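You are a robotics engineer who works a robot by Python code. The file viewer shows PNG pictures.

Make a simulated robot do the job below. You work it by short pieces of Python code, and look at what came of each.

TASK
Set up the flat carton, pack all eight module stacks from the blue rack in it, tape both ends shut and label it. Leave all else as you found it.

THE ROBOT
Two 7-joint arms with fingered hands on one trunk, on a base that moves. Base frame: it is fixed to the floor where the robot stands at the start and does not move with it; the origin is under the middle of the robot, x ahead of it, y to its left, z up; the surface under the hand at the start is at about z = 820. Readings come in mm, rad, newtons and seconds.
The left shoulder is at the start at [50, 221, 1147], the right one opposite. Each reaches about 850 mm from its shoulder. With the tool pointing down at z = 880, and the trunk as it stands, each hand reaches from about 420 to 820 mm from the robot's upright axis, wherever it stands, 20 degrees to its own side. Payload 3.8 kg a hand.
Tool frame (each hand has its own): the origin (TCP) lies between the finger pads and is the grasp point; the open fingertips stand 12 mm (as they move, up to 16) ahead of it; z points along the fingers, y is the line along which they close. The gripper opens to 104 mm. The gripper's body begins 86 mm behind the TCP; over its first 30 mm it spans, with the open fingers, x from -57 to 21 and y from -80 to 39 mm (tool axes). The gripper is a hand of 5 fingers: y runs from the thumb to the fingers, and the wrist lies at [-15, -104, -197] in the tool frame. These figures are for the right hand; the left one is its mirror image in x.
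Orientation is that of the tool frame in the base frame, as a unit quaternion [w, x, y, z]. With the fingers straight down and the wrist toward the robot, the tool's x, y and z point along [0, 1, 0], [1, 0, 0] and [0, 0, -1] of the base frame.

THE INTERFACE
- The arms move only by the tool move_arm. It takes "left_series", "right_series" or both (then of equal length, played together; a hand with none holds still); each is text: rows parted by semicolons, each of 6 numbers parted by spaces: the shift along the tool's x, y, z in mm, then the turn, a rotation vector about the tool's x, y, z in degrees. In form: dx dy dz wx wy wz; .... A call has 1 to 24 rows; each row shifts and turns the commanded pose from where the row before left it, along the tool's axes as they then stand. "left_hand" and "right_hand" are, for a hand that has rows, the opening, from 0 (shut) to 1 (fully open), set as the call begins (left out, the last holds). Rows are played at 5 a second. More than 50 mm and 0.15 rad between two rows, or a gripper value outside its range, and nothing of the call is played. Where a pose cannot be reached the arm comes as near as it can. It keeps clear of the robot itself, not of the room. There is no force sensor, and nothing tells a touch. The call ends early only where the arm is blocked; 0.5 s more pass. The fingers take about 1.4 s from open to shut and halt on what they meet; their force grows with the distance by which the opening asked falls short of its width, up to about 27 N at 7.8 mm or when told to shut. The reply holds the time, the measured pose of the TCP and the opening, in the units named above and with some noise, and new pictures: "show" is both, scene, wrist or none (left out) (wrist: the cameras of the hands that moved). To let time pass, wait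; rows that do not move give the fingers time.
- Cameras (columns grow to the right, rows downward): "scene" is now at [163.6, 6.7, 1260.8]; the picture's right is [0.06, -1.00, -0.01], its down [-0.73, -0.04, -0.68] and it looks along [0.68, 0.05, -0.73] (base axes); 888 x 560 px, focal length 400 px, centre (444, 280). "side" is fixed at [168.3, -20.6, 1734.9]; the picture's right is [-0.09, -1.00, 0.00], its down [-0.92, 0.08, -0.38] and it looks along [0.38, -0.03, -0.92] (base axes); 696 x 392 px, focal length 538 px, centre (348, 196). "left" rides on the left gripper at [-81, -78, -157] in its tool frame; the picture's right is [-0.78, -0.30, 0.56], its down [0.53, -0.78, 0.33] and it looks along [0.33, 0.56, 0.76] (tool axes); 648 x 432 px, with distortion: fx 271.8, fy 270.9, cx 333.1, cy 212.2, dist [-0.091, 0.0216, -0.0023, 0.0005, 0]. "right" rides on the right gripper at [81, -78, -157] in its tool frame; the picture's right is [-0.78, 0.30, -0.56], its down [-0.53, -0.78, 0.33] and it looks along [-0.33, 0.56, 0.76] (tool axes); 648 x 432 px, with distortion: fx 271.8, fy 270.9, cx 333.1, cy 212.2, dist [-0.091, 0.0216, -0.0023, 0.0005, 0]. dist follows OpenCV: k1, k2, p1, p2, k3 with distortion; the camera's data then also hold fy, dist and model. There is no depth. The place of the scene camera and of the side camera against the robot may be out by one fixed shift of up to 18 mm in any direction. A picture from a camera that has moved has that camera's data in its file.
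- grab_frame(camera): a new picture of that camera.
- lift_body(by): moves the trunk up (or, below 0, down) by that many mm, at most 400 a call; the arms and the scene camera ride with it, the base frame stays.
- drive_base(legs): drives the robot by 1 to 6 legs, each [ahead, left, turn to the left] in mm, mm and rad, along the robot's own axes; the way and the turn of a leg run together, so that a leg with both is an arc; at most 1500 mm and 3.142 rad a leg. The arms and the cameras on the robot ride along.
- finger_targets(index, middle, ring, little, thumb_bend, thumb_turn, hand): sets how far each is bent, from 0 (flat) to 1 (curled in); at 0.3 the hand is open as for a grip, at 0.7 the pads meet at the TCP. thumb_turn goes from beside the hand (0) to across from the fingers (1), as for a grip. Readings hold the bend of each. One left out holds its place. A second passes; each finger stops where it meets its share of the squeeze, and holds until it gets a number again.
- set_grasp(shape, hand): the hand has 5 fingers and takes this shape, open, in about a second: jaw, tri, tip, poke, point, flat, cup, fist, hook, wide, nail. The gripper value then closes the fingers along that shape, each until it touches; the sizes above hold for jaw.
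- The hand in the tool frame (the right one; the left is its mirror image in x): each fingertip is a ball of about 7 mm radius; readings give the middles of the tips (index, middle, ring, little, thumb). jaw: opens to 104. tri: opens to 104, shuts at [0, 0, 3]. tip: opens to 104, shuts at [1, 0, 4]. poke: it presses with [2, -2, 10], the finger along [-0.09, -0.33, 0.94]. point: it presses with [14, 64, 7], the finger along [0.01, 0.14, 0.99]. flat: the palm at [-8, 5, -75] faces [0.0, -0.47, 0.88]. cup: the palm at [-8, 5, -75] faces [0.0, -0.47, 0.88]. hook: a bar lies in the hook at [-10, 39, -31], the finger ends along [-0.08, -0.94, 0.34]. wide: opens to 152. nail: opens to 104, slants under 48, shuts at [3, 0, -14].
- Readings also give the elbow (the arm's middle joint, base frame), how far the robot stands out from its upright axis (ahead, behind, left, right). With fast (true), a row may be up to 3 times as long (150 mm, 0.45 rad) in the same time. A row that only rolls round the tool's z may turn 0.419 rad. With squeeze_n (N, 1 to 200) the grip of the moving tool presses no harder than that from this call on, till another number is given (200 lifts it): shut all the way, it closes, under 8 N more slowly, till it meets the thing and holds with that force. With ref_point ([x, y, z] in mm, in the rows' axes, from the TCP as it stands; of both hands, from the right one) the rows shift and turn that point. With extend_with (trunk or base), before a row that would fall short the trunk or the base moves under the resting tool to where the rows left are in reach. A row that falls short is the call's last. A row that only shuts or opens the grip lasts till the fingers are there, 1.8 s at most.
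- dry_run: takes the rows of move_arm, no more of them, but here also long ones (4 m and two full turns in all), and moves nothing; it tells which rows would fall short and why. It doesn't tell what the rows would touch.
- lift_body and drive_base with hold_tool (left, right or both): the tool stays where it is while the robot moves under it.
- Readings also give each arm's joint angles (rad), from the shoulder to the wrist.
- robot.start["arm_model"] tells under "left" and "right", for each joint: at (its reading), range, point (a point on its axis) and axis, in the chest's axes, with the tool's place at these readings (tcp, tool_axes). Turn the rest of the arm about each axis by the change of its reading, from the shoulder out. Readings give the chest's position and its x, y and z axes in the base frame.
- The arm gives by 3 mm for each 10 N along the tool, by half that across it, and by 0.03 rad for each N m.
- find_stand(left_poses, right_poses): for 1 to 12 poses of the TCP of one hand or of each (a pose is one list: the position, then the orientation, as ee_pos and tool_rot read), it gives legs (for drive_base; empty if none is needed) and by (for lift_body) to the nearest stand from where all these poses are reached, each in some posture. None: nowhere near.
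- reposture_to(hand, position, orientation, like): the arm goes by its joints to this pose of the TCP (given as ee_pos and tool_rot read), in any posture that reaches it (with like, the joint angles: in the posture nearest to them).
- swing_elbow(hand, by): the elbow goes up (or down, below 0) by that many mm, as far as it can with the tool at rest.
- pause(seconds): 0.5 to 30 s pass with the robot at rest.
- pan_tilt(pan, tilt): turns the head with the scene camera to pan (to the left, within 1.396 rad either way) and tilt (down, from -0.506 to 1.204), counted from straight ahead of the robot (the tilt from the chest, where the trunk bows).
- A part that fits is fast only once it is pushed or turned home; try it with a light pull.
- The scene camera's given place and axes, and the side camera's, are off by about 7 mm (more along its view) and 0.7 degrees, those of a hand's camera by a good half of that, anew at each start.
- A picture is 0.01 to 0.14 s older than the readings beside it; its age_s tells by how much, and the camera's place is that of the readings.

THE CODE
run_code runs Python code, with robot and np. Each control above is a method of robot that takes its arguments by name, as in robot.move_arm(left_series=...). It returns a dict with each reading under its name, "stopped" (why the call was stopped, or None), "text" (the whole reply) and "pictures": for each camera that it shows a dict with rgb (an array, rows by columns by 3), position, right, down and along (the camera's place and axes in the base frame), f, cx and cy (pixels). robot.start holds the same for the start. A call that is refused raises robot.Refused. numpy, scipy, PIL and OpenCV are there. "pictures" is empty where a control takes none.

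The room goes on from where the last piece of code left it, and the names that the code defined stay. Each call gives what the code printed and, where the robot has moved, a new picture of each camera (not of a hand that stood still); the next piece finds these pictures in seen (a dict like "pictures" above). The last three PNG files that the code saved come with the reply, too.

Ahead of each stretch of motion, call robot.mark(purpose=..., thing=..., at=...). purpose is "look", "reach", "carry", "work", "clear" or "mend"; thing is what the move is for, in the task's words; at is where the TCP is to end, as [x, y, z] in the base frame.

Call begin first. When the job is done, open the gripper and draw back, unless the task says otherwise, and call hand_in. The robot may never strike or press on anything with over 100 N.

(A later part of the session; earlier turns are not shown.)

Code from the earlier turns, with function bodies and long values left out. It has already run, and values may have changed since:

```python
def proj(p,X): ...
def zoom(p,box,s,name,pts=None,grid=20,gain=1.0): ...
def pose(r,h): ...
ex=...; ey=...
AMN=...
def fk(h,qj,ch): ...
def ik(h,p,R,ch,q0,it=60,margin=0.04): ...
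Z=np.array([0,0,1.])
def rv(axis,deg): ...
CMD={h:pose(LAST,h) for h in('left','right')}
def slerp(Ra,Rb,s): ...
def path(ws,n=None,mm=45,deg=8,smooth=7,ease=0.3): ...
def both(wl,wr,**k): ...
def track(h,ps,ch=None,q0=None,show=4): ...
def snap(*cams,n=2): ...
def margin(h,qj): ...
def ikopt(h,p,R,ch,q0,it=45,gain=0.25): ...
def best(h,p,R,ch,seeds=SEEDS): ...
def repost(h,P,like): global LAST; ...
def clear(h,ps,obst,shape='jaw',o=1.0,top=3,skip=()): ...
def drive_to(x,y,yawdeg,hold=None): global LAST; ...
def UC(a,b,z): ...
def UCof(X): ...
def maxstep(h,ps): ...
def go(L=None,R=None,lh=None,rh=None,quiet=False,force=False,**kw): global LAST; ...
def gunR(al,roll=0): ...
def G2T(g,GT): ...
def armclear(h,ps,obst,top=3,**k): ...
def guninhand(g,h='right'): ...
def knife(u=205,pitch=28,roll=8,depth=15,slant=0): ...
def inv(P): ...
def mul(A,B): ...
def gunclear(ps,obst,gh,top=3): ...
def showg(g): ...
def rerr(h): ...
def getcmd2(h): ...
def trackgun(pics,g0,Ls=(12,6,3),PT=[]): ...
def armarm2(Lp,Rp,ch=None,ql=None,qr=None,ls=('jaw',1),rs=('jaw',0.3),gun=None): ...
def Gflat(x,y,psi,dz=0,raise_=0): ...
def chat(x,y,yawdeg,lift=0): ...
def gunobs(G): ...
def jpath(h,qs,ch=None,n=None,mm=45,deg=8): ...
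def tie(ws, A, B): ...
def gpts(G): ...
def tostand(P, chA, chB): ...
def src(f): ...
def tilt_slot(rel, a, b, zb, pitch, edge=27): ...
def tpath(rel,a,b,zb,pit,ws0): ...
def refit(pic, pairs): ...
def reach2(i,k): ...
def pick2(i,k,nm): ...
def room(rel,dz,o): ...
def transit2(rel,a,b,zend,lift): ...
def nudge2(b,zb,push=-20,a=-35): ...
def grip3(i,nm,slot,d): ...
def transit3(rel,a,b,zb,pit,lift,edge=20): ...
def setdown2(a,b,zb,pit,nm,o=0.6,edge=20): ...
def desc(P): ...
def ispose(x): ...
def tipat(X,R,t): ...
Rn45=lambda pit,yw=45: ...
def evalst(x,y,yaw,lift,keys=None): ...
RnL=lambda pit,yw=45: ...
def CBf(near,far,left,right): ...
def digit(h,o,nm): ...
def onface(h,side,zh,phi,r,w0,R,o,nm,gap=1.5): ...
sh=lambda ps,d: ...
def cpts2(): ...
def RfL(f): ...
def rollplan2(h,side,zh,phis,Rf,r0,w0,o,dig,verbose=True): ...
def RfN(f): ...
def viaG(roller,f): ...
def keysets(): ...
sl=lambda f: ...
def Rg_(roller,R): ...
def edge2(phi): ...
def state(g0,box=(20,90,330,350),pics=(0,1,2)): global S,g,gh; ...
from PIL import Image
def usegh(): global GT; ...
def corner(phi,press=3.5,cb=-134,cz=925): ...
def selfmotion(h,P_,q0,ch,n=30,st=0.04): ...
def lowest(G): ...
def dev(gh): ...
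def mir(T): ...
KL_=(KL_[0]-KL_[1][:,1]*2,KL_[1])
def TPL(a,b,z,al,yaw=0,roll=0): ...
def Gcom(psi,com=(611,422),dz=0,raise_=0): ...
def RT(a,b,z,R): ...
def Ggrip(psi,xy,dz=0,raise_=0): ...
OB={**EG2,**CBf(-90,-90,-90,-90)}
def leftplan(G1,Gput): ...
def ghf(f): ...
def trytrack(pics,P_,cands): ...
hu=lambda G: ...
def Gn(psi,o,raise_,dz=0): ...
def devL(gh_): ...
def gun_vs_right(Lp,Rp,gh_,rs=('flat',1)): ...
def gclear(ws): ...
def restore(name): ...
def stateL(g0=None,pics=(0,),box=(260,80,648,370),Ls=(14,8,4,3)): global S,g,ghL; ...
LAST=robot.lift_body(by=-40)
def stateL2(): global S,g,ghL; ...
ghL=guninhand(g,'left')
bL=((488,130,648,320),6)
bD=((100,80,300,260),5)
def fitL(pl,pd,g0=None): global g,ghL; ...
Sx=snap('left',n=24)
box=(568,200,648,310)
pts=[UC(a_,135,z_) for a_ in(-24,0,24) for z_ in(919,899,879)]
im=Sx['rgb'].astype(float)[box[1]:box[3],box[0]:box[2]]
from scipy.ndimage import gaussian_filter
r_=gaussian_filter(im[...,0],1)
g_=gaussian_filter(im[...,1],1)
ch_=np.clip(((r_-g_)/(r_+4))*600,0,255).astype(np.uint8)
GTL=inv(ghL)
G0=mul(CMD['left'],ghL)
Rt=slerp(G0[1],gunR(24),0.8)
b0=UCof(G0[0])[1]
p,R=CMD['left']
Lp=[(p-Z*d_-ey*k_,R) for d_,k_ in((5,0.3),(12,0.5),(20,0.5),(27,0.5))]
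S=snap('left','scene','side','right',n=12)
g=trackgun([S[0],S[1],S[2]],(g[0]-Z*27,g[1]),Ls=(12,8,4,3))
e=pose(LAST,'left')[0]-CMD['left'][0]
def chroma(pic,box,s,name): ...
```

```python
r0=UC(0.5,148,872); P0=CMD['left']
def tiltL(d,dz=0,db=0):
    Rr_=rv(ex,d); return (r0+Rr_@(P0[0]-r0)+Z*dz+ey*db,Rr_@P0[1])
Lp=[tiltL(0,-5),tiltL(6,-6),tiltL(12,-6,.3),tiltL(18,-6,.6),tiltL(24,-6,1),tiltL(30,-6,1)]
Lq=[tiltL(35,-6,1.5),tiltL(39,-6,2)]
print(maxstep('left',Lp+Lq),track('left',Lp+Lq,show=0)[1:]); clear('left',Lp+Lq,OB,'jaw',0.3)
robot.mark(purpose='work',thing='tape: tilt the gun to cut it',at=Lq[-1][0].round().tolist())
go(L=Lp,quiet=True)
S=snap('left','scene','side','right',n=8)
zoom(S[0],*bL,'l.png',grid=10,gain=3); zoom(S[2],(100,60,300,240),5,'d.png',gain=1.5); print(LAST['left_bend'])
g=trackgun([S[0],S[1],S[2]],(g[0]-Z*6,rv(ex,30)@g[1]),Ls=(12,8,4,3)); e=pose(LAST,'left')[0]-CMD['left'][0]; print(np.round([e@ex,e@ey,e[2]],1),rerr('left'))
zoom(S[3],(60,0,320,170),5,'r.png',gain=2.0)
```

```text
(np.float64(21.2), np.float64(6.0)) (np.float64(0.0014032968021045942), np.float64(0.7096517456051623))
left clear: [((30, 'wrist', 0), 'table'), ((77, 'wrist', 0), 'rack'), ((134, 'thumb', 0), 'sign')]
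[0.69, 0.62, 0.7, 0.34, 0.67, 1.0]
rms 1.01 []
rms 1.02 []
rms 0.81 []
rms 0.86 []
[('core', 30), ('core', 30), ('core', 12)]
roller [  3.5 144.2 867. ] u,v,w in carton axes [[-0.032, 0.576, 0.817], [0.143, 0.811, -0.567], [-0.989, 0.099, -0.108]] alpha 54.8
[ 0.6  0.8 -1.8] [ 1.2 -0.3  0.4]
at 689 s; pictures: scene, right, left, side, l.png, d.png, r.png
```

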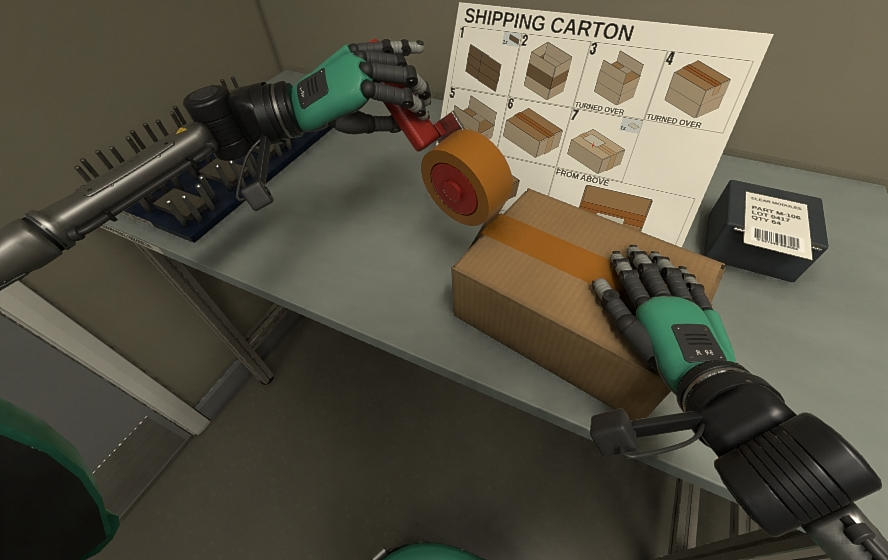

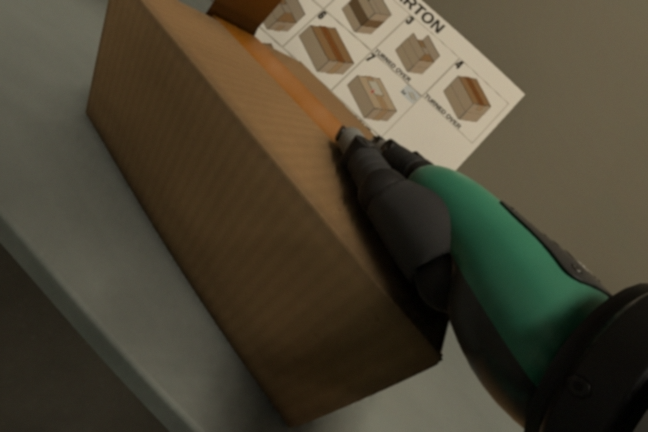

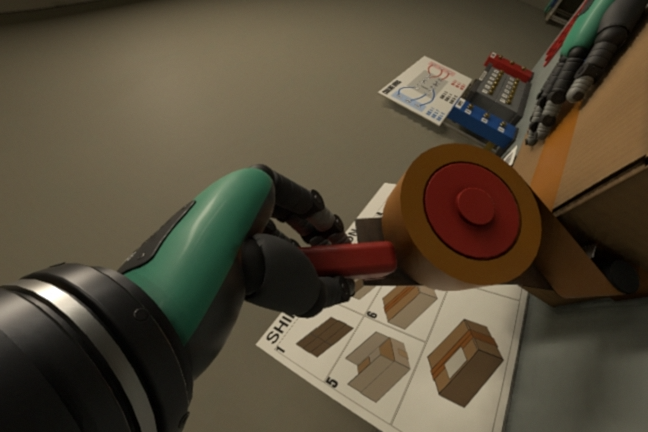

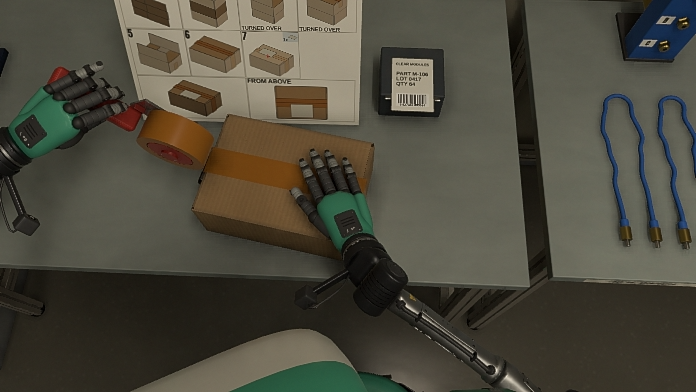

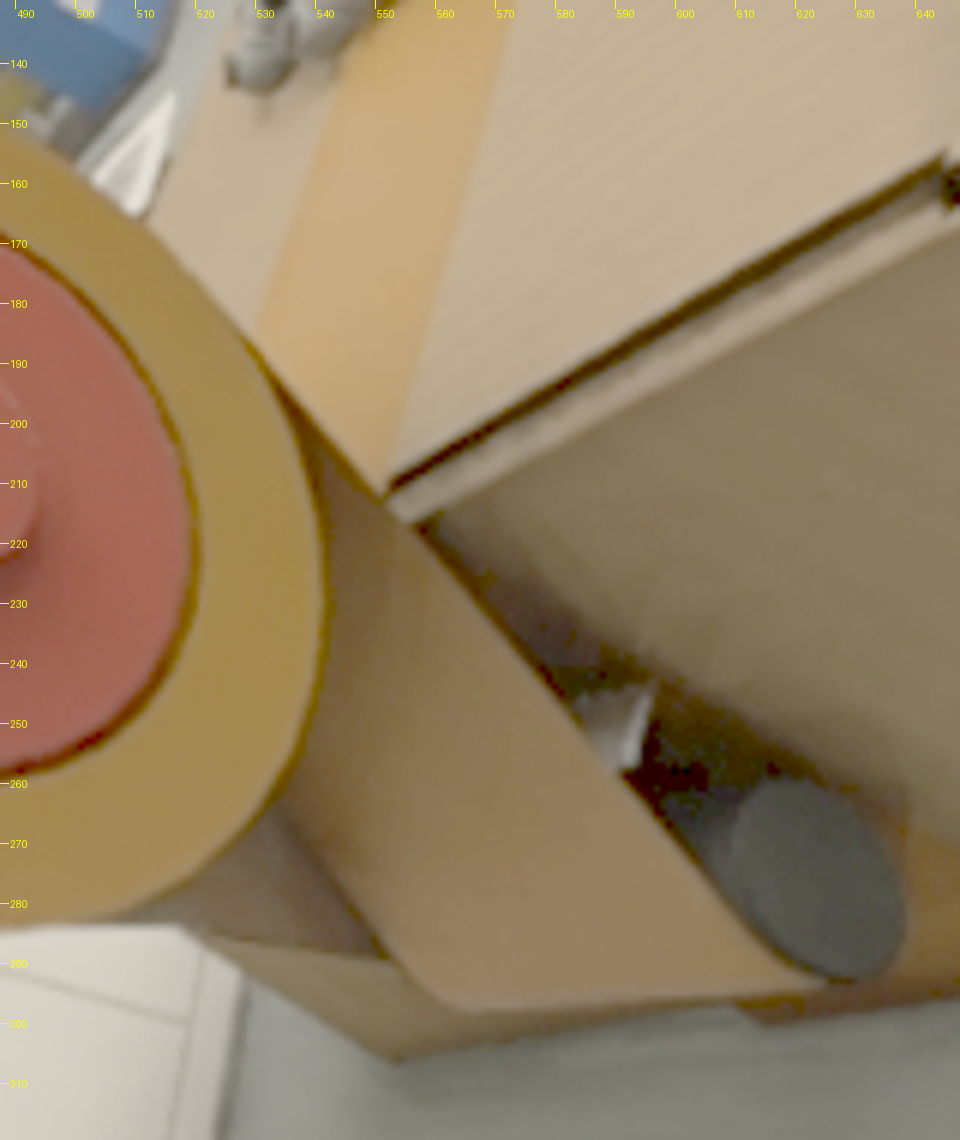

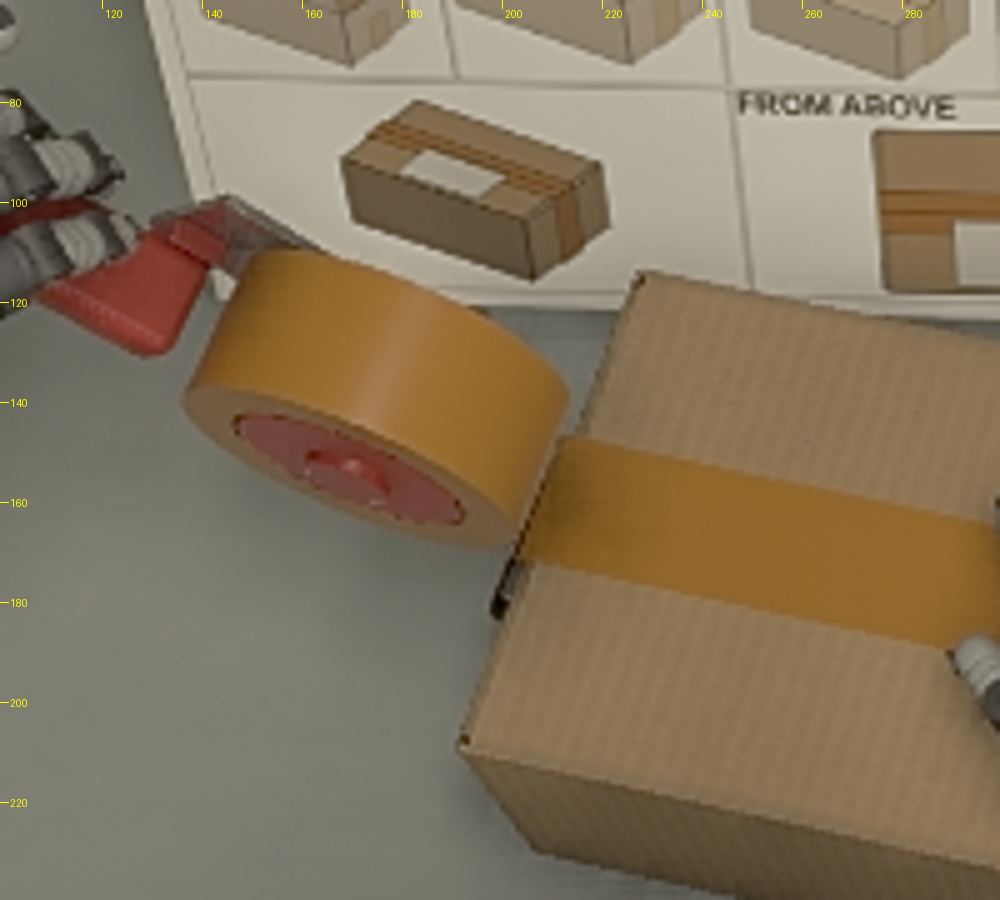

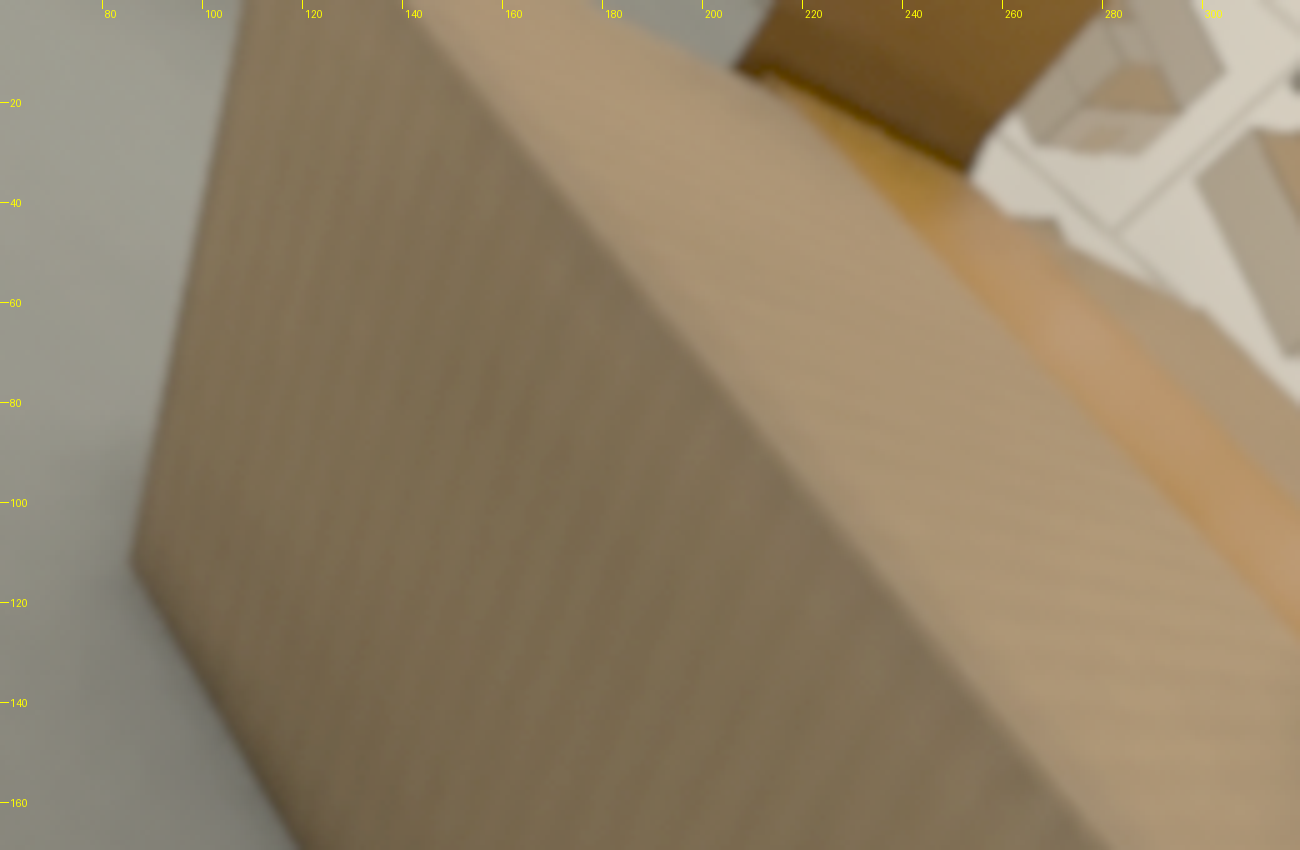

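```python
go(L=Lq,quiet=True)
p,R=CMD['left']
Lp=[(p+ey*12+Z*2,R),(p+ey*35+Z*10,R),(p+ey*58+Z*22,R)]
robot.mark(purpose='clear',thing='tape gun off the carton',at=Lp[-1][0].round().tolist())
go(L=Lp,quiet=True)
S=snap('left','scene','side','right',n=10)
zoom(S[0],(448,110,648,340),5,'l.png',grid=10,gain=2.6); zoom(S[2],(80,50,280,230),5,'d.png',gain=1.5); zoom(S[1],(360,120,570,300),6,'s.png',gain=1.6); print(LAST['left_bend'])
g=trackgun([S[0],S[1],S[2]],(g[0]+ey*60+Z*22,rv(ex,8)@g[1]),Ls=(20,12,8,4,3)); print(g[0])
```

```text
[0.64, 0.6, 0.7, 0.37, 0.67, 1.0]
rms 1.07 []
rms 0.68 []
rms 0.63 []
rms 0.64 []
rms 0.57 []
[('core', 30), ('roller', 3), ('core', 30), ('roller', 10), ('core', 30), ('roller', 10)]
roller [ -5.5 179.1 900.5] u,v,w in carton axes [[-0.008, 0.521, 0.854], [-0.058, 0.852, -0.52], [-0.998, -0.053, 0.024]] alpha 58.6
[603.2 235.8 900.5]
at 690 s; pictures: scene, left, side, l.png, d.png, s.png
```

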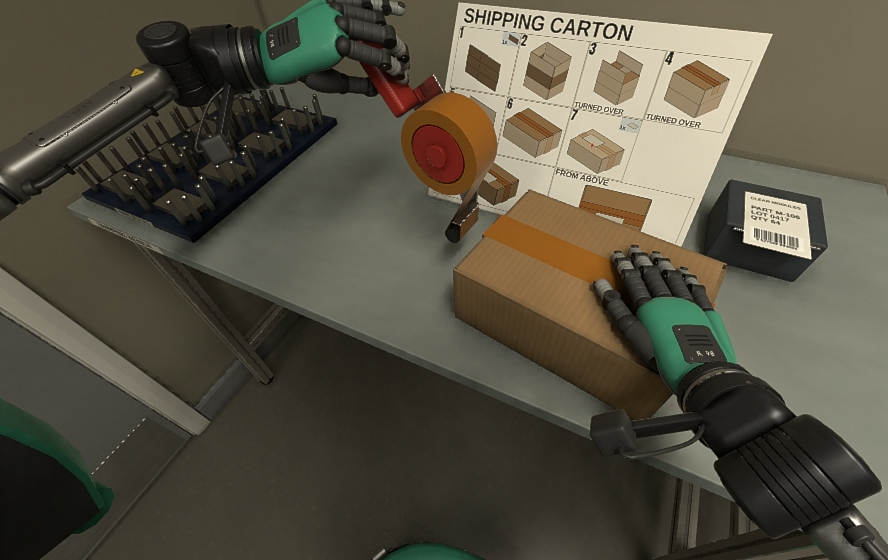

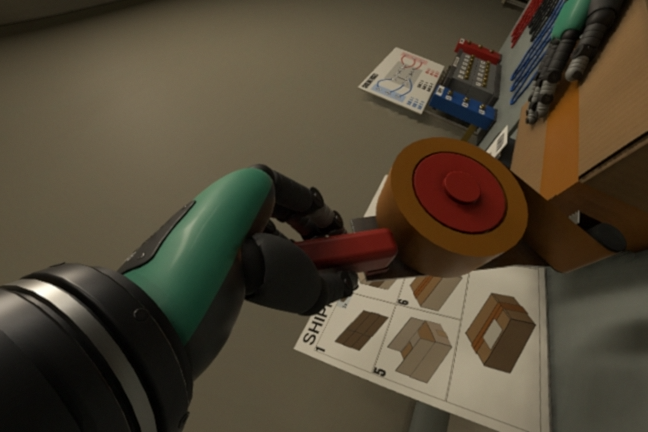

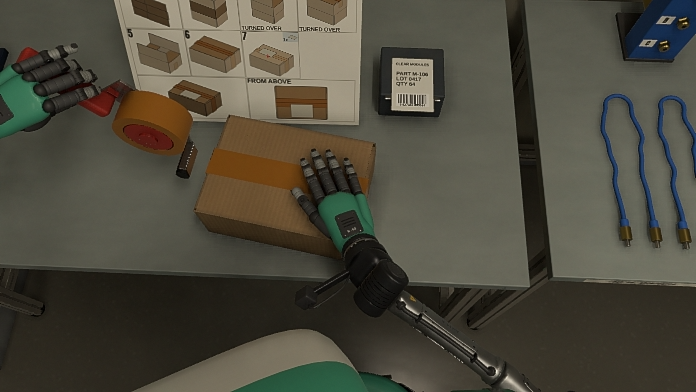

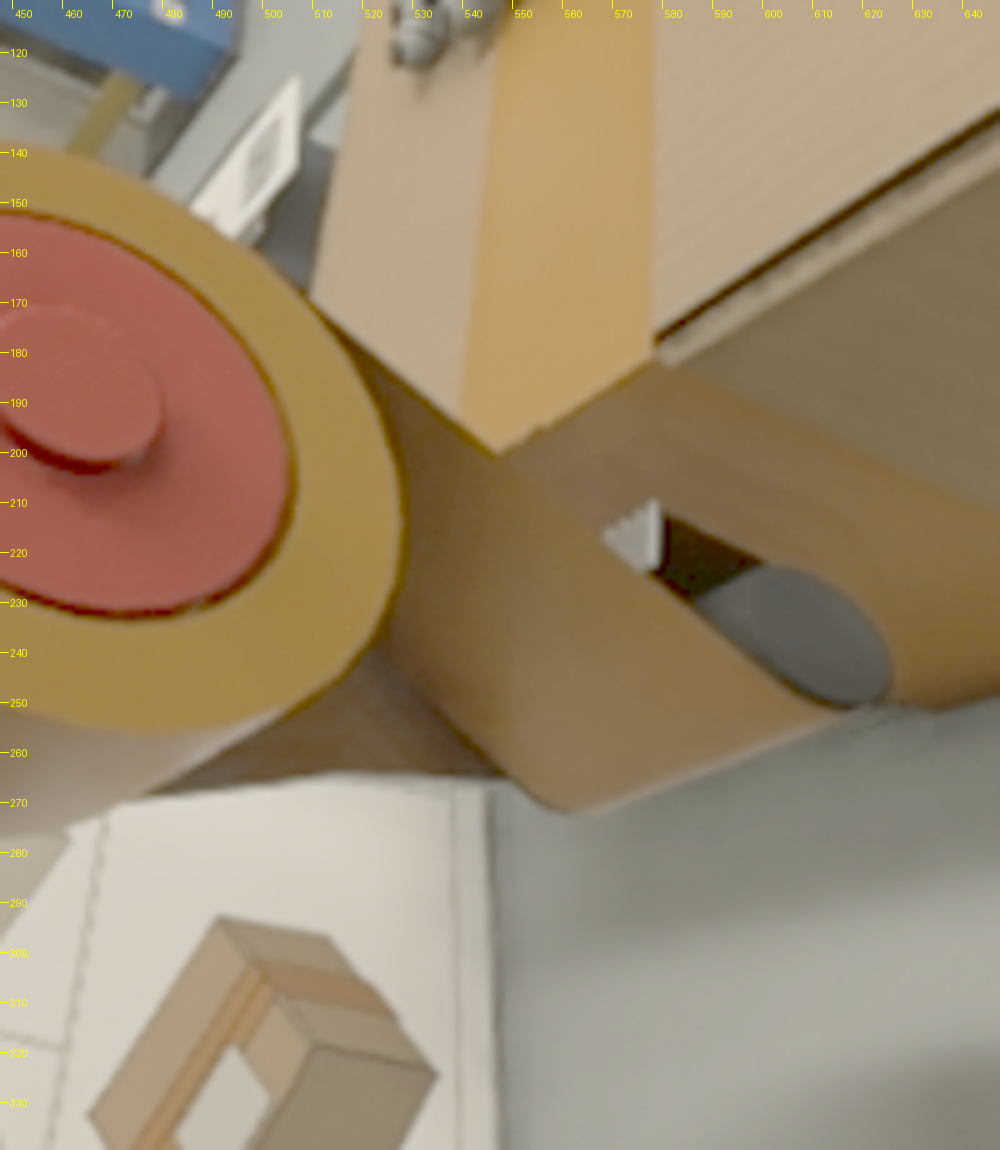

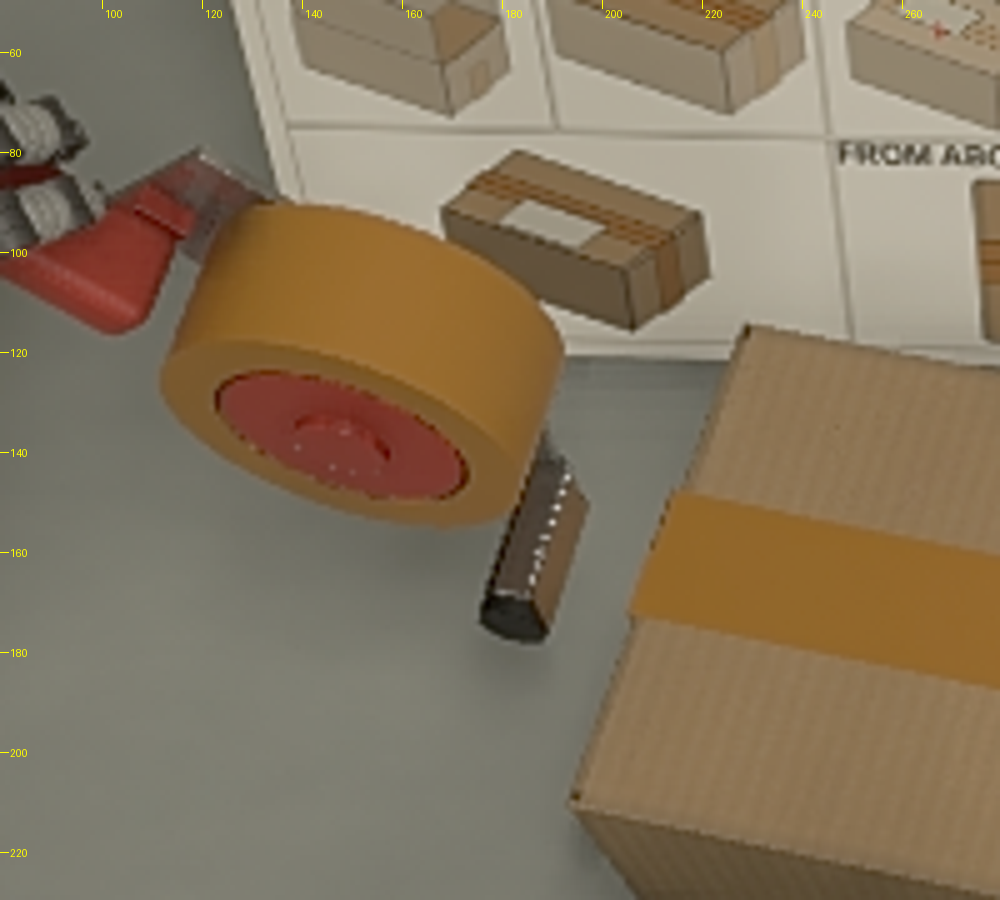

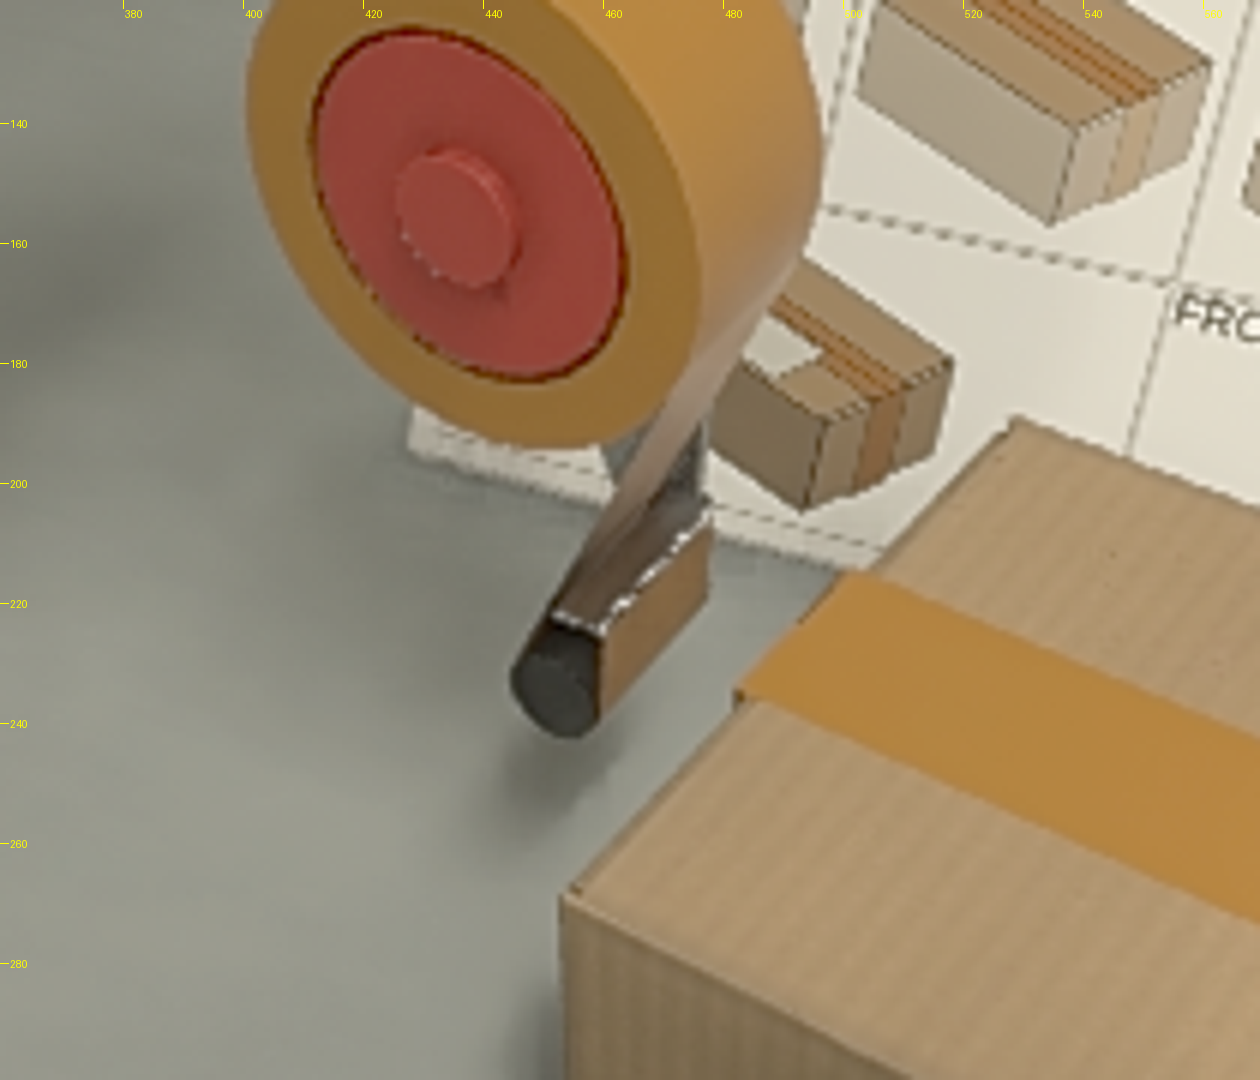

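```python
S=snap('side','scene','left')
from PIL import Image
for k in ['side','scene','left']:
    im=Image.fromarray(S[k]['rgb']); im=im.resize((int(im.width*1.6),int(im.height*1.6)),Image.LANCZOS); im.save(f'/tmp/{k}.png')
```

```text
Traceback (most recent call last):
  File "code449", line 4, in <module>
    im=Image.fromarray(S[k]['rgb']); im=im.resize((int(im.width*1.6),int(im.height*1.6)),Image.LANCZOS); im.save(f'/tmp/{k}.png')
                       ~^^^
TypeError: list indices must be integers or slices, not str
at 690 s; pictures: none, as the robot has not moved
```

```python
for k,p in zip(['side','scene','left'],S):
    im=Image.fromarray(p['rgb']); im=im.resize((int(im.width*1.6),int(im.height*1.6)),Image.LANCZOS); im.save(f'/tmp/{k}.png')
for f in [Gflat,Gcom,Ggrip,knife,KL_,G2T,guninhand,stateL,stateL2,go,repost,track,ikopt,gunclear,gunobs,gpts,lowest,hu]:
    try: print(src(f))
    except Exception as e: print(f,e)
```

```text
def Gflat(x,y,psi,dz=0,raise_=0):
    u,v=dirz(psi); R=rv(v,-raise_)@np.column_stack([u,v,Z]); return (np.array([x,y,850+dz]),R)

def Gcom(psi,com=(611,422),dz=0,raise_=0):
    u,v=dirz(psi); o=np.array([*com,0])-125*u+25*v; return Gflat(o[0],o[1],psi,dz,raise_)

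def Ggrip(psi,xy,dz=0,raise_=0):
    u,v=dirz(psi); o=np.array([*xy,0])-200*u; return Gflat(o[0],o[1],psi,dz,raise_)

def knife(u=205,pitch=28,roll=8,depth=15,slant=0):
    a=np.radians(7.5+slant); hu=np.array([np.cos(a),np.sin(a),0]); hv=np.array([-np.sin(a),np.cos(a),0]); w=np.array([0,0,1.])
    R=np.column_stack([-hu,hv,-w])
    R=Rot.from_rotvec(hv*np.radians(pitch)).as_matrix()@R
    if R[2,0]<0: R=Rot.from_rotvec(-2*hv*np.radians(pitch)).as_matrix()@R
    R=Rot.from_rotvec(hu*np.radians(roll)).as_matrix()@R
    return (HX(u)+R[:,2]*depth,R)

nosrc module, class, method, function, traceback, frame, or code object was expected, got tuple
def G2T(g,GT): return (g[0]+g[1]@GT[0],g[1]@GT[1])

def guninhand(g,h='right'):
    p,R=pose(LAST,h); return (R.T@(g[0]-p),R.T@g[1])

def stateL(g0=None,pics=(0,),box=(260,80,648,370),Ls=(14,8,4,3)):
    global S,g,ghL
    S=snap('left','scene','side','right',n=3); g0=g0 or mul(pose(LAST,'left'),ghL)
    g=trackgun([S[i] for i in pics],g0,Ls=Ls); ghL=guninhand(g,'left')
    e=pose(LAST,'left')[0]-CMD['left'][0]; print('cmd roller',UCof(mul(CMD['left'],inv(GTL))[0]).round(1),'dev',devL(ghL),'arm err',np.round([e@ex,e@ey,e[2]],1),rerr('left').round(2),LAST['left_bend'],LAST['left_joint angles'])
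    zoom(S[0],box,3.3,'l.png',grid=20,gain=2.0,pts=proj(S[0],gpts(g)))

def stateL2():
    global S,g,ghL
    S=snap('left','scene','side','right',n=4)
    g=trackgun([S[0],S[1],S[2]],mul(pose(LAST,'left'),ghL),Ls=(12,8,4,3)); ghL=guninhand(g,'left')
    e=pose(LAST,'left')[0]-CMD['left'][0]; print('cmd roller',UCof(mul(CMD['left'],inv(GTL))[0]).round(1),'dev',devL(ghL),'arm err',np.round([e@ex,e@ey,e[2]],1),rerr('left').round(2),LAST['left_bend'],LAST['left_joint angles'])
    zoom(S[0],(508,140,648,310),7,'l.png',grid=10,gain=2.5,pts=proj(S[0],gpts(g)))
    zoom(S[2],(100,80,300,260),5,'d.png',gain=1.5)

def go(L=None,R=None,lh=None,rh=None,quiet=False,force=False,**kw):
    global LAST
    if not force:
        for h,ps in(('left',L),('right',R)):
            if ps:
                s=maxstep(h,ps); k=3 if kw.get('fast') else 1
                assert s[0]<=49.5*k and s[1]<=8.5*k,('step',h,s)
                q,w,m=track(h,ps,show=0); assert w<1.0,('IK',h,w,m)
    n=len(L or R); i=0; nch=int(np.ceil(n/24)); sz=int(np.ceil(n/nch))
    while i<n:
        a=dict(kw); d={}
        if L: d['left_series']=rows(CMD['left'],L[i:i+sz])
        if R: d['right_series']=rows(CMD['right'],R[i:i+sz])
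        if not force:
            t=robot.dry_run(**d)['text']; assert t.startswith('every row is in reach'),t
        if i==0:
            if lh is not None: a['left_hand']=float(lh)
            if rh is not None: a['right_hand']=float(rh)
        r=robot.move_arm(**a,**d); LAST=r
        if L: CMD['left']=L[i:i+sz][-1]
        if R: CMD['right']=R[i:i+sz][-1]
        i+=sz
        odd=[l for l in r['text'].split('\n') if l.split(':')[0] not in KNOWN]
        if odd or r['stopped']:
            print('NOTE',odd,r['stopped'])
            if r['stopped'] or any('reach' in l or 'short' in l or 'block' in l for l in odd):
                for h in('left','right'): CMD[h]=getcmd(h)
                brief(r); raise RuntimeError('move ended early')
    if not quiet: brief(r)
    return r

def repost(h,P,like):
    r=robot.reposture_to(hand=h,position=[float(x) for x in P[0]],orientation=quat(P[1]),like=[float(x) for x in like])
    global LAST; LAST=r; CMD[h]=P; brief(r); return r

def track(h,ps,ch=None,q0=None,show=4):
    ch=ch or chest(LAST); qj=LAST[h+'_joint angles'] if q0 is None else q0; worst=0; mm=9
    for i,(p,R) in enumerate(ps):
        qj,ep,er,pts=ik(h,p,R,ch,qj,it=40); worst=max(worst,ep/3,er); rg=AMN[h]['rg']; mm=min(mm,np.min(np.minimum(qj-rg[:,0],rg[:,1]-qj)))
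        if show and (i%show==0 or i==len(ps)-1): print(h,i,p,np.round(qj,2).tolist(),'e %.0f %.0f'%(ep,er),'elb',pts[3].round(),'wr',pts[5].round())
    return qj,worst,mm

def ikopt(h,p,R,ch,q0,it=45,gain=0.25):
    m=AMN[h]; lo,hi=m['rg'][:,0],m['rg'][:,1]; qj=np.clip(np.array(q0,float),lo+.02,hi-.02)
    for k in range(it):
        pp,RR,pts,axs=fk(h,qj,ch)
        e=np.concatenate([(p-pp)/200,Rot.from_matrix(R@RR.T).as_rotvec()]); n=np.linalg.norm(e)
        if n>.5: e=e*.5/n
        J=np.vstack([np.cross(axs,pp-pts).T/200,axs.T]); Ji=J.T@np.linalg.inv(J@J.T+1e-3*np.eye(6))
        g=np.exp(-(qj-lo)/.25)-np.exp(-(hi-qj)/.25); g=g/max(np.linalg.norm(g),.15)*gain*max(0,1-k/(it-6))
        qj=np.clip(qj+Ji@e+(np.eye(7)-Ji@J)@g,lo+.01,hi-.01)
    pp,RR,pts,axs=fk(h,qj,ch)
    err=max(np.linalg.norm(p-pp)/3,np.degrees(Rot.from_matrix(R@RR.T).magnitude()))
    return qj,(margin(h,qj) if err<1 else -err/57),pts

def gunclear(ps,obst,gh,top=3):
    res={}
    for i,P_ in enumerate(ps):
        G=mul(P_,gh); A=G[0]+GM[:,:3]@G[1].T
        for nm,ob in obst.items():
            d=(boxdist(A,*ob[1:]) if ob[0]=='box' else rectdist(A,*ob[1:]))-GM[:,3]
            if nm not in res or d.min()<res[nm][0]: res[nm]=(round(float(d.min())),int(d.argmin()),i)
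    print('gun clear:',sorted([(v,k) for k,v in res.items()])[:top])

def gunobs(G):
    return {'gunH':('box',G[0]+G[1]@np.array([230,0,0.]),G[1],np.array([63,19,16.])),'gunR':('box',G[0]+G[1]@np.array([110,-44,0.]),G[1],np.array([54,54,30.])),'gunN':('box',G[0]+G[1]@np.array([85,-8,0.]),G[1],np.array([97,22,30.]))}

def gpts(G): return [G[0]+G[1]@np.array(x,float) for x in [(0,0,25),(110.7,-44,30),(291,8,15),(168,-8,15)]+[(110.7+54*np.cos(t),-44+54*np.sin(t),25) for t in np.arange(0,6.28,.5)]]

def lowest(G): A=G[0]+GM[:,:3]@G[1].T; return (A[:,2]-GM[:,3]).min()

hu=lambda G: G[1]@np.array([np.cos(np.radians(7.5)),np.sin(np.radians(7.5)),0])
at 690 s; pictures: side.png, scene.png, left.png
```

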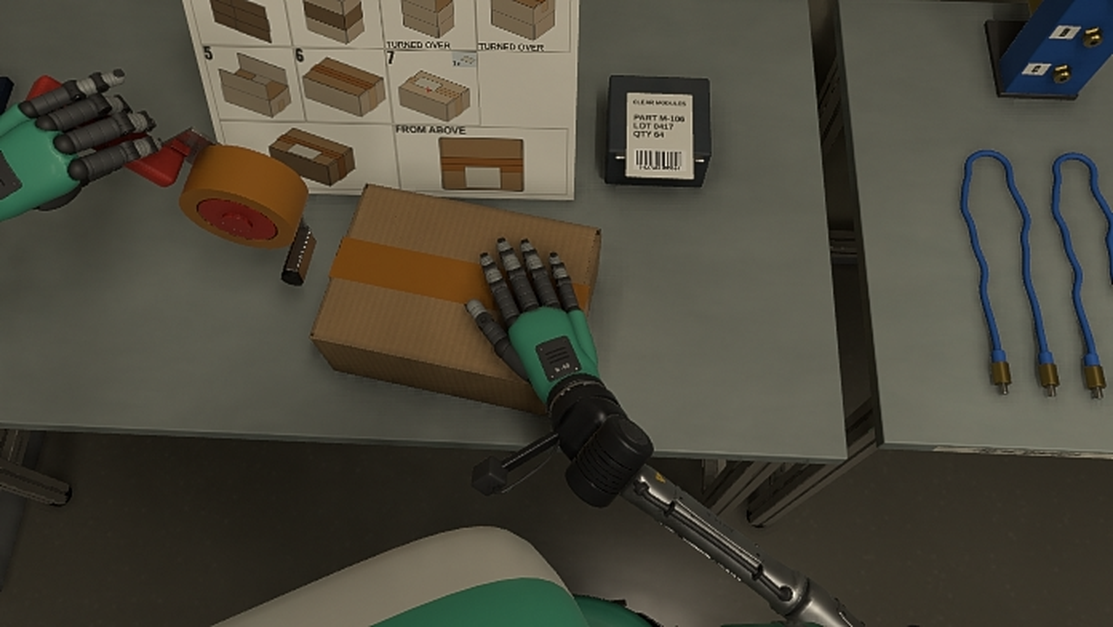

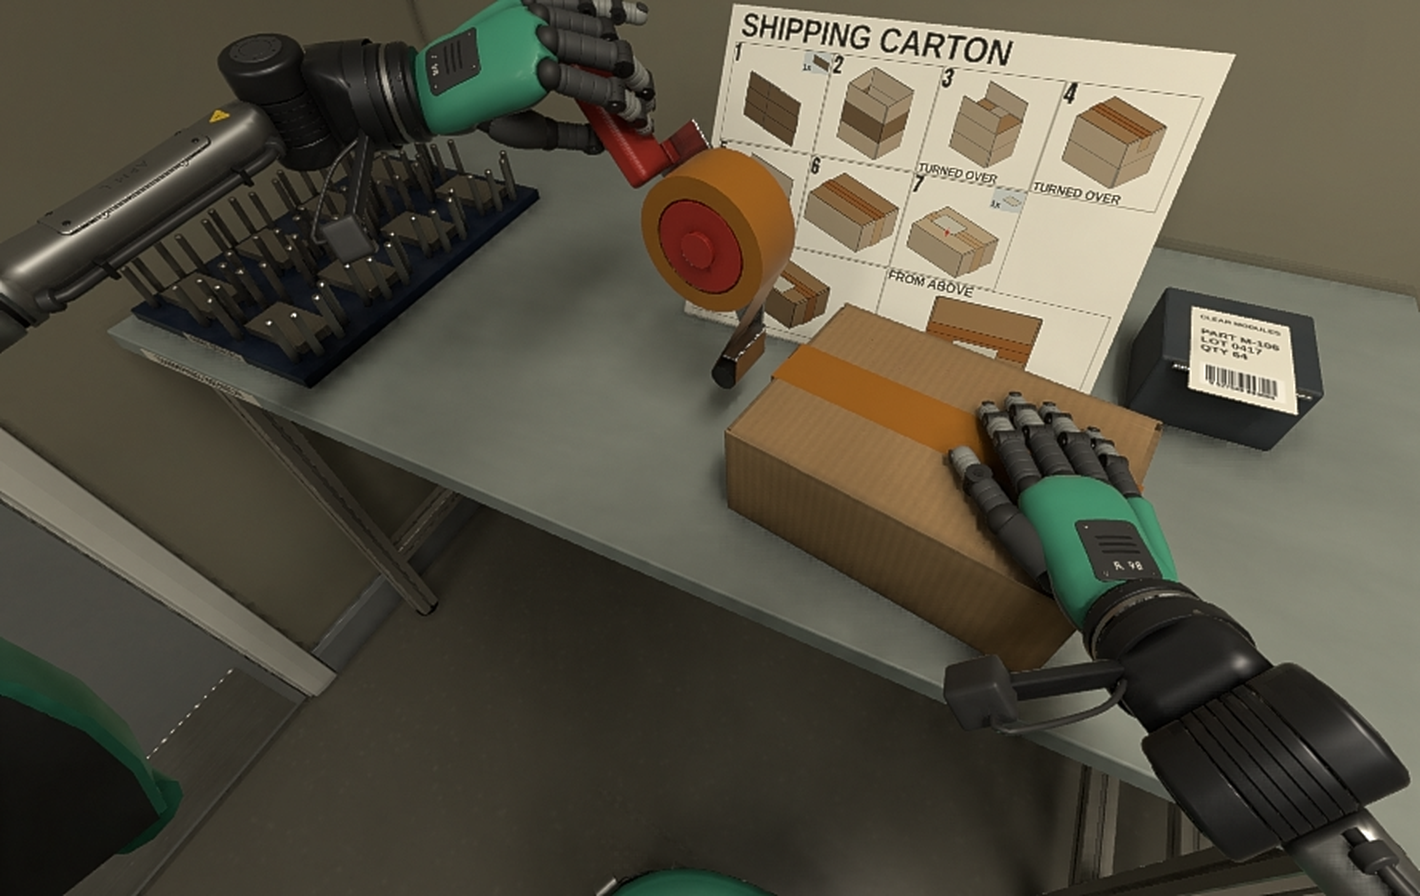

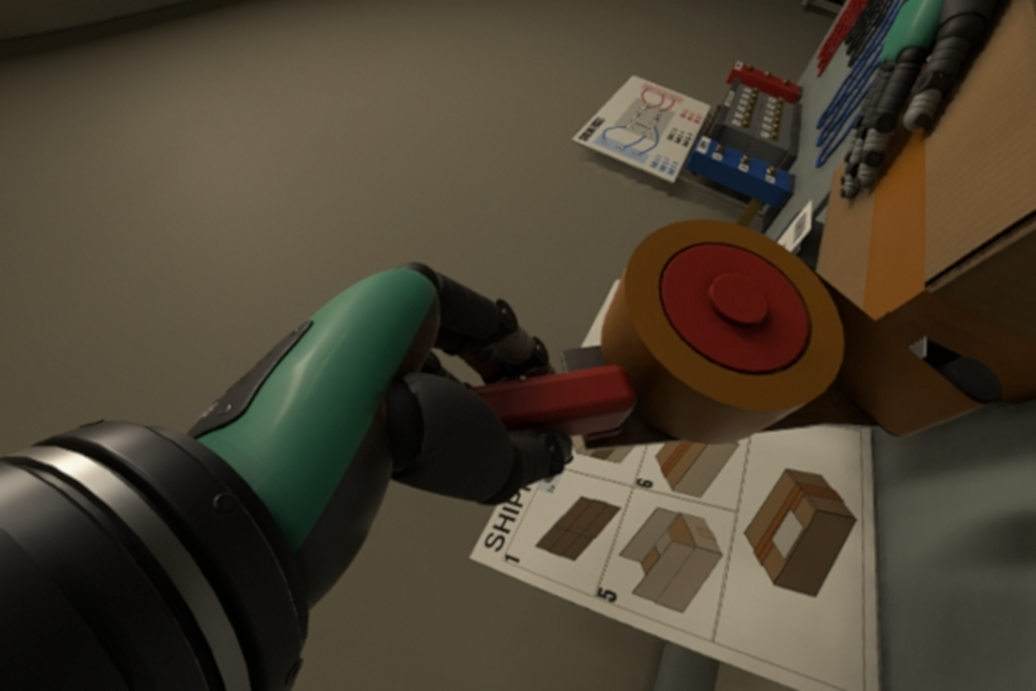

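```python
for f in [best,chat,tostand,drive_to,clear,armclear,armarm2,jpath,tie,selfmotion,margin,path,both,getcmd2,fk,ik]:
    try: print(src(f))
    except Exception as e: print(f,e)
stateL2()
GTL=inv(ghL); print(GTL[0],GTL[1].round(3)); print(KL_[0],KL_[1].round(3))
print(AMN['left']['rg'])
```

```text
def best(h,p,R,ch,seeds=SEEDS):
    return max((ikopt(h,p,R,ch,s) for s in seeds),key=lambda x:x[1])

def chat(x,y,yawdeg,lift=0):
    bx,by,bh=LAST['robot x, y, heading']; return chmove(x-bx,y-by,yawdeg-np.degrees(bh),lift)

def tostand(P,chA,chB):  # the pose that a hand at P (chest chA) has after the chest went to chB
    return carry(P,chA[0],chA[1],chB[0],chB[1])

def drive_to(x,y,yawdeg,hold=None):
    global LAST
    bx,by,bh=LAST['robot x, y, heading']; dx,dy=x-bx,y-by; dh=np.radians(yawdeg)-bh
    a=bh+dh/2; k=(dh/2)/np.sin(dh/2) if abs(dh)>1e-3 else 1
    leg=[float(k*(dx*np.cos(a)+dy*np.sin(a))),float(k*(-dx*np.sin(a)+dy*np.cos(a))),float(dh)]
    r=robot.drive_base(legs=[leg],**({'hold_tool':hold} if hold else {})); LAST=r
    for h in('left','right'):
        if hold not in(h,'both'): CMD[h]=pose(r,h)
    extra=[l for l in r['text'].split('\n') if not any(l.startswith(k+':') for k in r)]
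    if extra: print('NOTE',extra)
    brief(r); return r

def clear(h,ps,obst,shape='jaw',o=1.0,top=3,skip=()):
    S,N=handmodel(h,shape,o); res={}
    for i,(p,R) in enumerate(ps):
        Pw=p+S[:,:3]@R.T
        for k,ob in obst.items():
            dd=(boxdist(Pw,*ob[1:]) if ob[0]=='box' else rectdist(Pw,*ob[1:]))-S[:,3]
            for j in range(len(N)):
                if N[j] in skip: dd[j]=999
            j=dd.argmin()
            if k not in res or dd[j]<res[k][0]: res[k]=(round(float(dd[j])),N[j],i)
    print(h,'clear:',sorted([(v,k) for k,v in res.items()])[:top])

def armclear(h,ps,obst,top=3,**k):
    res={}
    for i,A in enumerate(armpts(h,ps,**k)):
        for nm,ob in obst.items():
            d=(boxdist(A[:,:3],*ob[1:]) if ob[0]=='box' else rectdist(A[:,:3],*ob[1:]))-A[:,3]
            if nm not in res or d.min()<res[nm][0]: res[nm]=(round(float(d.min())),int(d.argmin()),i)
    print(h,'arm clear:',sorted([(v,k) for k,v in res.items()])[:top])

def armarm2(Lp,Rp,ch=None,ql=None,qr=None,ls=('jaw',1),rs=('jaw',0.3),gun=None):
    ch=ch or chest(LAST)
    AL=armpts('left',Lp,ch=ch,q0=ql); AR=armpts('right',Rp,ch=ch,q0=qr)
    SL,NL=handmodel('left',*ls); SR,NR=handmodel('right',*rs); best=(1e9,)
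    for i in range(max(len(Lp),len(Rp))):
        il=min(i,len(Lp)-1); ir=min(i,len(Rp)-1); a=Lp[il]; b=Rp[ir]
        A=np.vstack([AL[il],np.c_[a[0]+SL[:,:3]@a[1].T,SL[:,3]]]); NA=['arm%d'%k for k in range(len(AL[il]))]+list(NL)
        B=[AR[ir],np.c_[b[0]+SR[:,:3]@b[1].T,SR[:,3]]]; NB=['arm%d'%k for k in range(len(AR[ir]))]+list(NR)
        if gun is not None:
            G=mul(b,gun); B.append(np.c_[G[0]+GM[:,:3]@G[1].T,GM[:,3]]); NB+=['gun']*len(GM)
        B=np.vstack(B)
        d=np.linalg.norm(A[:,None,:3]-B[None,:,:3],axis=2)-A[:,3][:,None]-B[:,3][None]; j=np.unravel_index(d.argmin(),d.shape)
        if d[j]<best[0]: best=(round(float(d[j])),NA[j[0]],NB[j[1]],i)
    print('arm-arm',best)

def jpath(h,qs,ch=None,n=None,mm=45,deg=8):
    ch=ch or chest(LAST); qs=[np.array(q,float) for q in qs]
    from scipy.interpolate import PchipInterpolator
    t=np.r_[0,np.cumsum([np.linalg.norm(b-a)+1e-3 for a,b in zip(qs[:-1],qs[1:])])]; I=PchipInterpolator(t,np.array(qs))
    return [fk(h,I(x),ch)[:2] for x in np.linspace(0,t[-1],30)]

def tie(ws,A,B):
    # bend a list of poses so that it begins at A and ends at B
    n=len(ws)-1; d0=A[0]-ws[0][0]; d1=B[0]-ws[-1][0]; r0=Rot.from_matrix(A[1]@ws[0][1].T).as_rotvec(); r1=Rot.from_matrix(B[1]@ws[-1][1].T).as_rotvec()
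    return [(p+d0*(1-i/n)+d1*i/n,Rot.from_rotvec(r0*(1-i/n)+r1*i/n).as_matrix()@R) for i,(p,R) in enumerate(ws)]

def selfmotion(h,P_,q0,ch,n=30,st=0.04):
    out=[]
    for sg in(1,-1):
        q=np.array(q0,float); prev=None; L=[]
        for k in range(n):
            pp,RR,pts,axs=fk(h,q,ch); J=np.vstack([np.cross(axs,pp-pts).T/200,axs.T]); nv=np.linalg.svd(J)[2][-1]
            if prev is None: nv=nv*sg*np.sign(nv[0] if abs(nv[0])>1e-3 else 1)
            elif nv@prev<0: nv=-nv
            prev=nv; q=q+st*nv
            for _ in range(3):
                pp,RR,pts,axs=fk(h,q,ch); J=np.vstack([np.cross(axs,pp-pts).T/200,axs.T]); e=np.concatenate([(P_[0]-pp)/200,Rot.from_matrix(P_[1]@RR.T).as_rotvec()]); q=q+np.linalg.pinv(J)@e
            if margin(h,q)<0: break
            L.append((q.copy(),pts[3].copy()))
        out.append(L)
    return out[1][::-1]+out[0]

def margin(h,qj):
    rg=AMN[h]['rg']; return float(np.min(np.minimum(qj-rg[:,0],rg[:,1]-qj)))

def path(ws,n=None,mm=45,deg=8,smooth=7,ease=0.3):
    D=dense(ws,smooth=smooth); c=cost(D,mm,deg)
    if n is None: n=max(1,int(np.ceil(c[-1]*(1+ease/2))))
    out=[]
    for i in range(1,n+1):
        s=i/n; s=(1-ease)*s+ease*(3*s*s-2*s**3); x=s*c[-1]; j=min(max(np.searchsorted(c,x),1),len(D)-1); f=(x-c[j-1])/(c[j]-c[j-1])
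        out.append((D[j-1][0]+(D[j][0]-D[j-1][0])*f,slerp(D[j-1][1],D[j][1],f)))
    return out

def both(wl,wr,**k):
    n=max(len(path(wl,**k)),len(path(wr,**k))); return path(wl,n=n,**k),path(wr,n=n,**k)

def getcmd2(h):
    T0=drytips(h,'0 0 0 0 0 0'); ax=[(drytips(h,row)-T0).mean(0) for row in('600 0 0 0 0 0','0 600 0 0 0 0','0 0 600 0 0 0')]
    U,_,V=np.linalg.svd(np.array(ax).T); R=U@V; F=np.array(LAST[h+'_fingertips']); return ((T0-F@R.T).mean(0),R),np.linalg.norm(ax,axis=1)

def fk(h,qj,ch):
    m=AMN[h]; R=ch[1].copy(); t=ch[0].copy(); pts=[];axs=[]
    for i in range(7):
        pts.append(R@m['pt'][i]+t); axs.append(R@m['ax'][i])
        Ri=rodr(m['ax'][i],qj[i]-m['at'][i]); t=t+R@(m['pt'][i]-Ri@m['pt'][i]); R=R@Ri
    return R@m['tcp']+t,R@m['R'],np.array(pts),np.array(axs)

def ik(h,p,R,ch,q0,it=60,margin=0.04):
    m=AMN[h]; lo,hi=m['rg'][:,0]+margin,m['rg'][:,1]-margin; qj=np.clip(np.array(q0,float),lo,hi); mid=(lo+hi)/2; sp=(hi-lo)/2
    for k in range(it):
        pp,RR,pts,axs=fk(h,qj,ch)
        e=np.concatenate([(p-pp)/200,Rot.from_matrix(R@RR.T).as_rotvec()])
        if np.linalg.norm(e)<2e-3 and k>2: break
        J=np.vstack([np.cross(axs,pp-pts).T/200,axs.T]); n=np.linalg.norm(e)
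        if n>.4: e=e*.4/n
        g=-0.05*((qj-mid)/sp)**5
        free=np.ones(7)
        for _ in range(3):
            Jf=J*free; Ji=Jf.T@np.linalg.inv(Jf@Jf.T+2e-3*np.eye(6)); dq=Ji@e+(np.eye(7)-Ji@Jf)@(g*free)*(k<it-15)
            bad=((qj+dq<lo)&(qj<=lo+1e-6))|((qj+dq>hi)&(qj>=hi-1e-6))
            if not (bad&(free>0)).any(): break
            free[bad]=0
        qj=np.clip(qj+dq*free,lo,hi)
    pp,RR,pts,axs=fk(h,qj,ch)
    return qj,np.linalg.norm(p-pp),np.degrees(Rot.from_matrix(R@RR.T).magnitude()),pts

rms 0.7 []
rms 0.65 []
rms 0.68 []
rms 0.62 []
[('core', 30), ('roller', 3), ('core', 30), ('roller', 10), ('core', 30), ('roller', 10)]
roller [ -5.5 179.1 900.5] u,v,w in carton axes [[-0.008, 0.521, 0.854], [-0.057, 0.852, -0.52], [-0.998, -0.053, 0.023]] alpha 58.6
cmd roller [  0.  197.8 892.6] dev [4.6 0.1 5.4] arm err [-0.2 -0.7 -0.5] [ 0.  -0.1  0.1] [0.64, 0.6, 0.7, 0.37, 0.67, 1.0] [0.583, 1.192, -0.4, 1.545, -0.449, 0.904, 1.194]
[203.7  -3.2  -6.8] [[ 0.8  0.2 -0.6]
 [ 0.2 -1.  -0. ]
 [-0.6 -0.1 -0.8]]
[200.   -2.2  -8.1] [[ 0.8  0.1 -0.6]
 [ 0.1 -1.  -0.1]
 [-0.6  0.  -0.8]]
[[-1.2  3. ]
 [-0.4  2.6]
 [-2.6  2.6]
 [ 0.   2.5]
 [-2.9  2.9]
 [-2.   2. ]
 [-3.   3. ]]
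at 690 s; pictures: l.png, d.png
```

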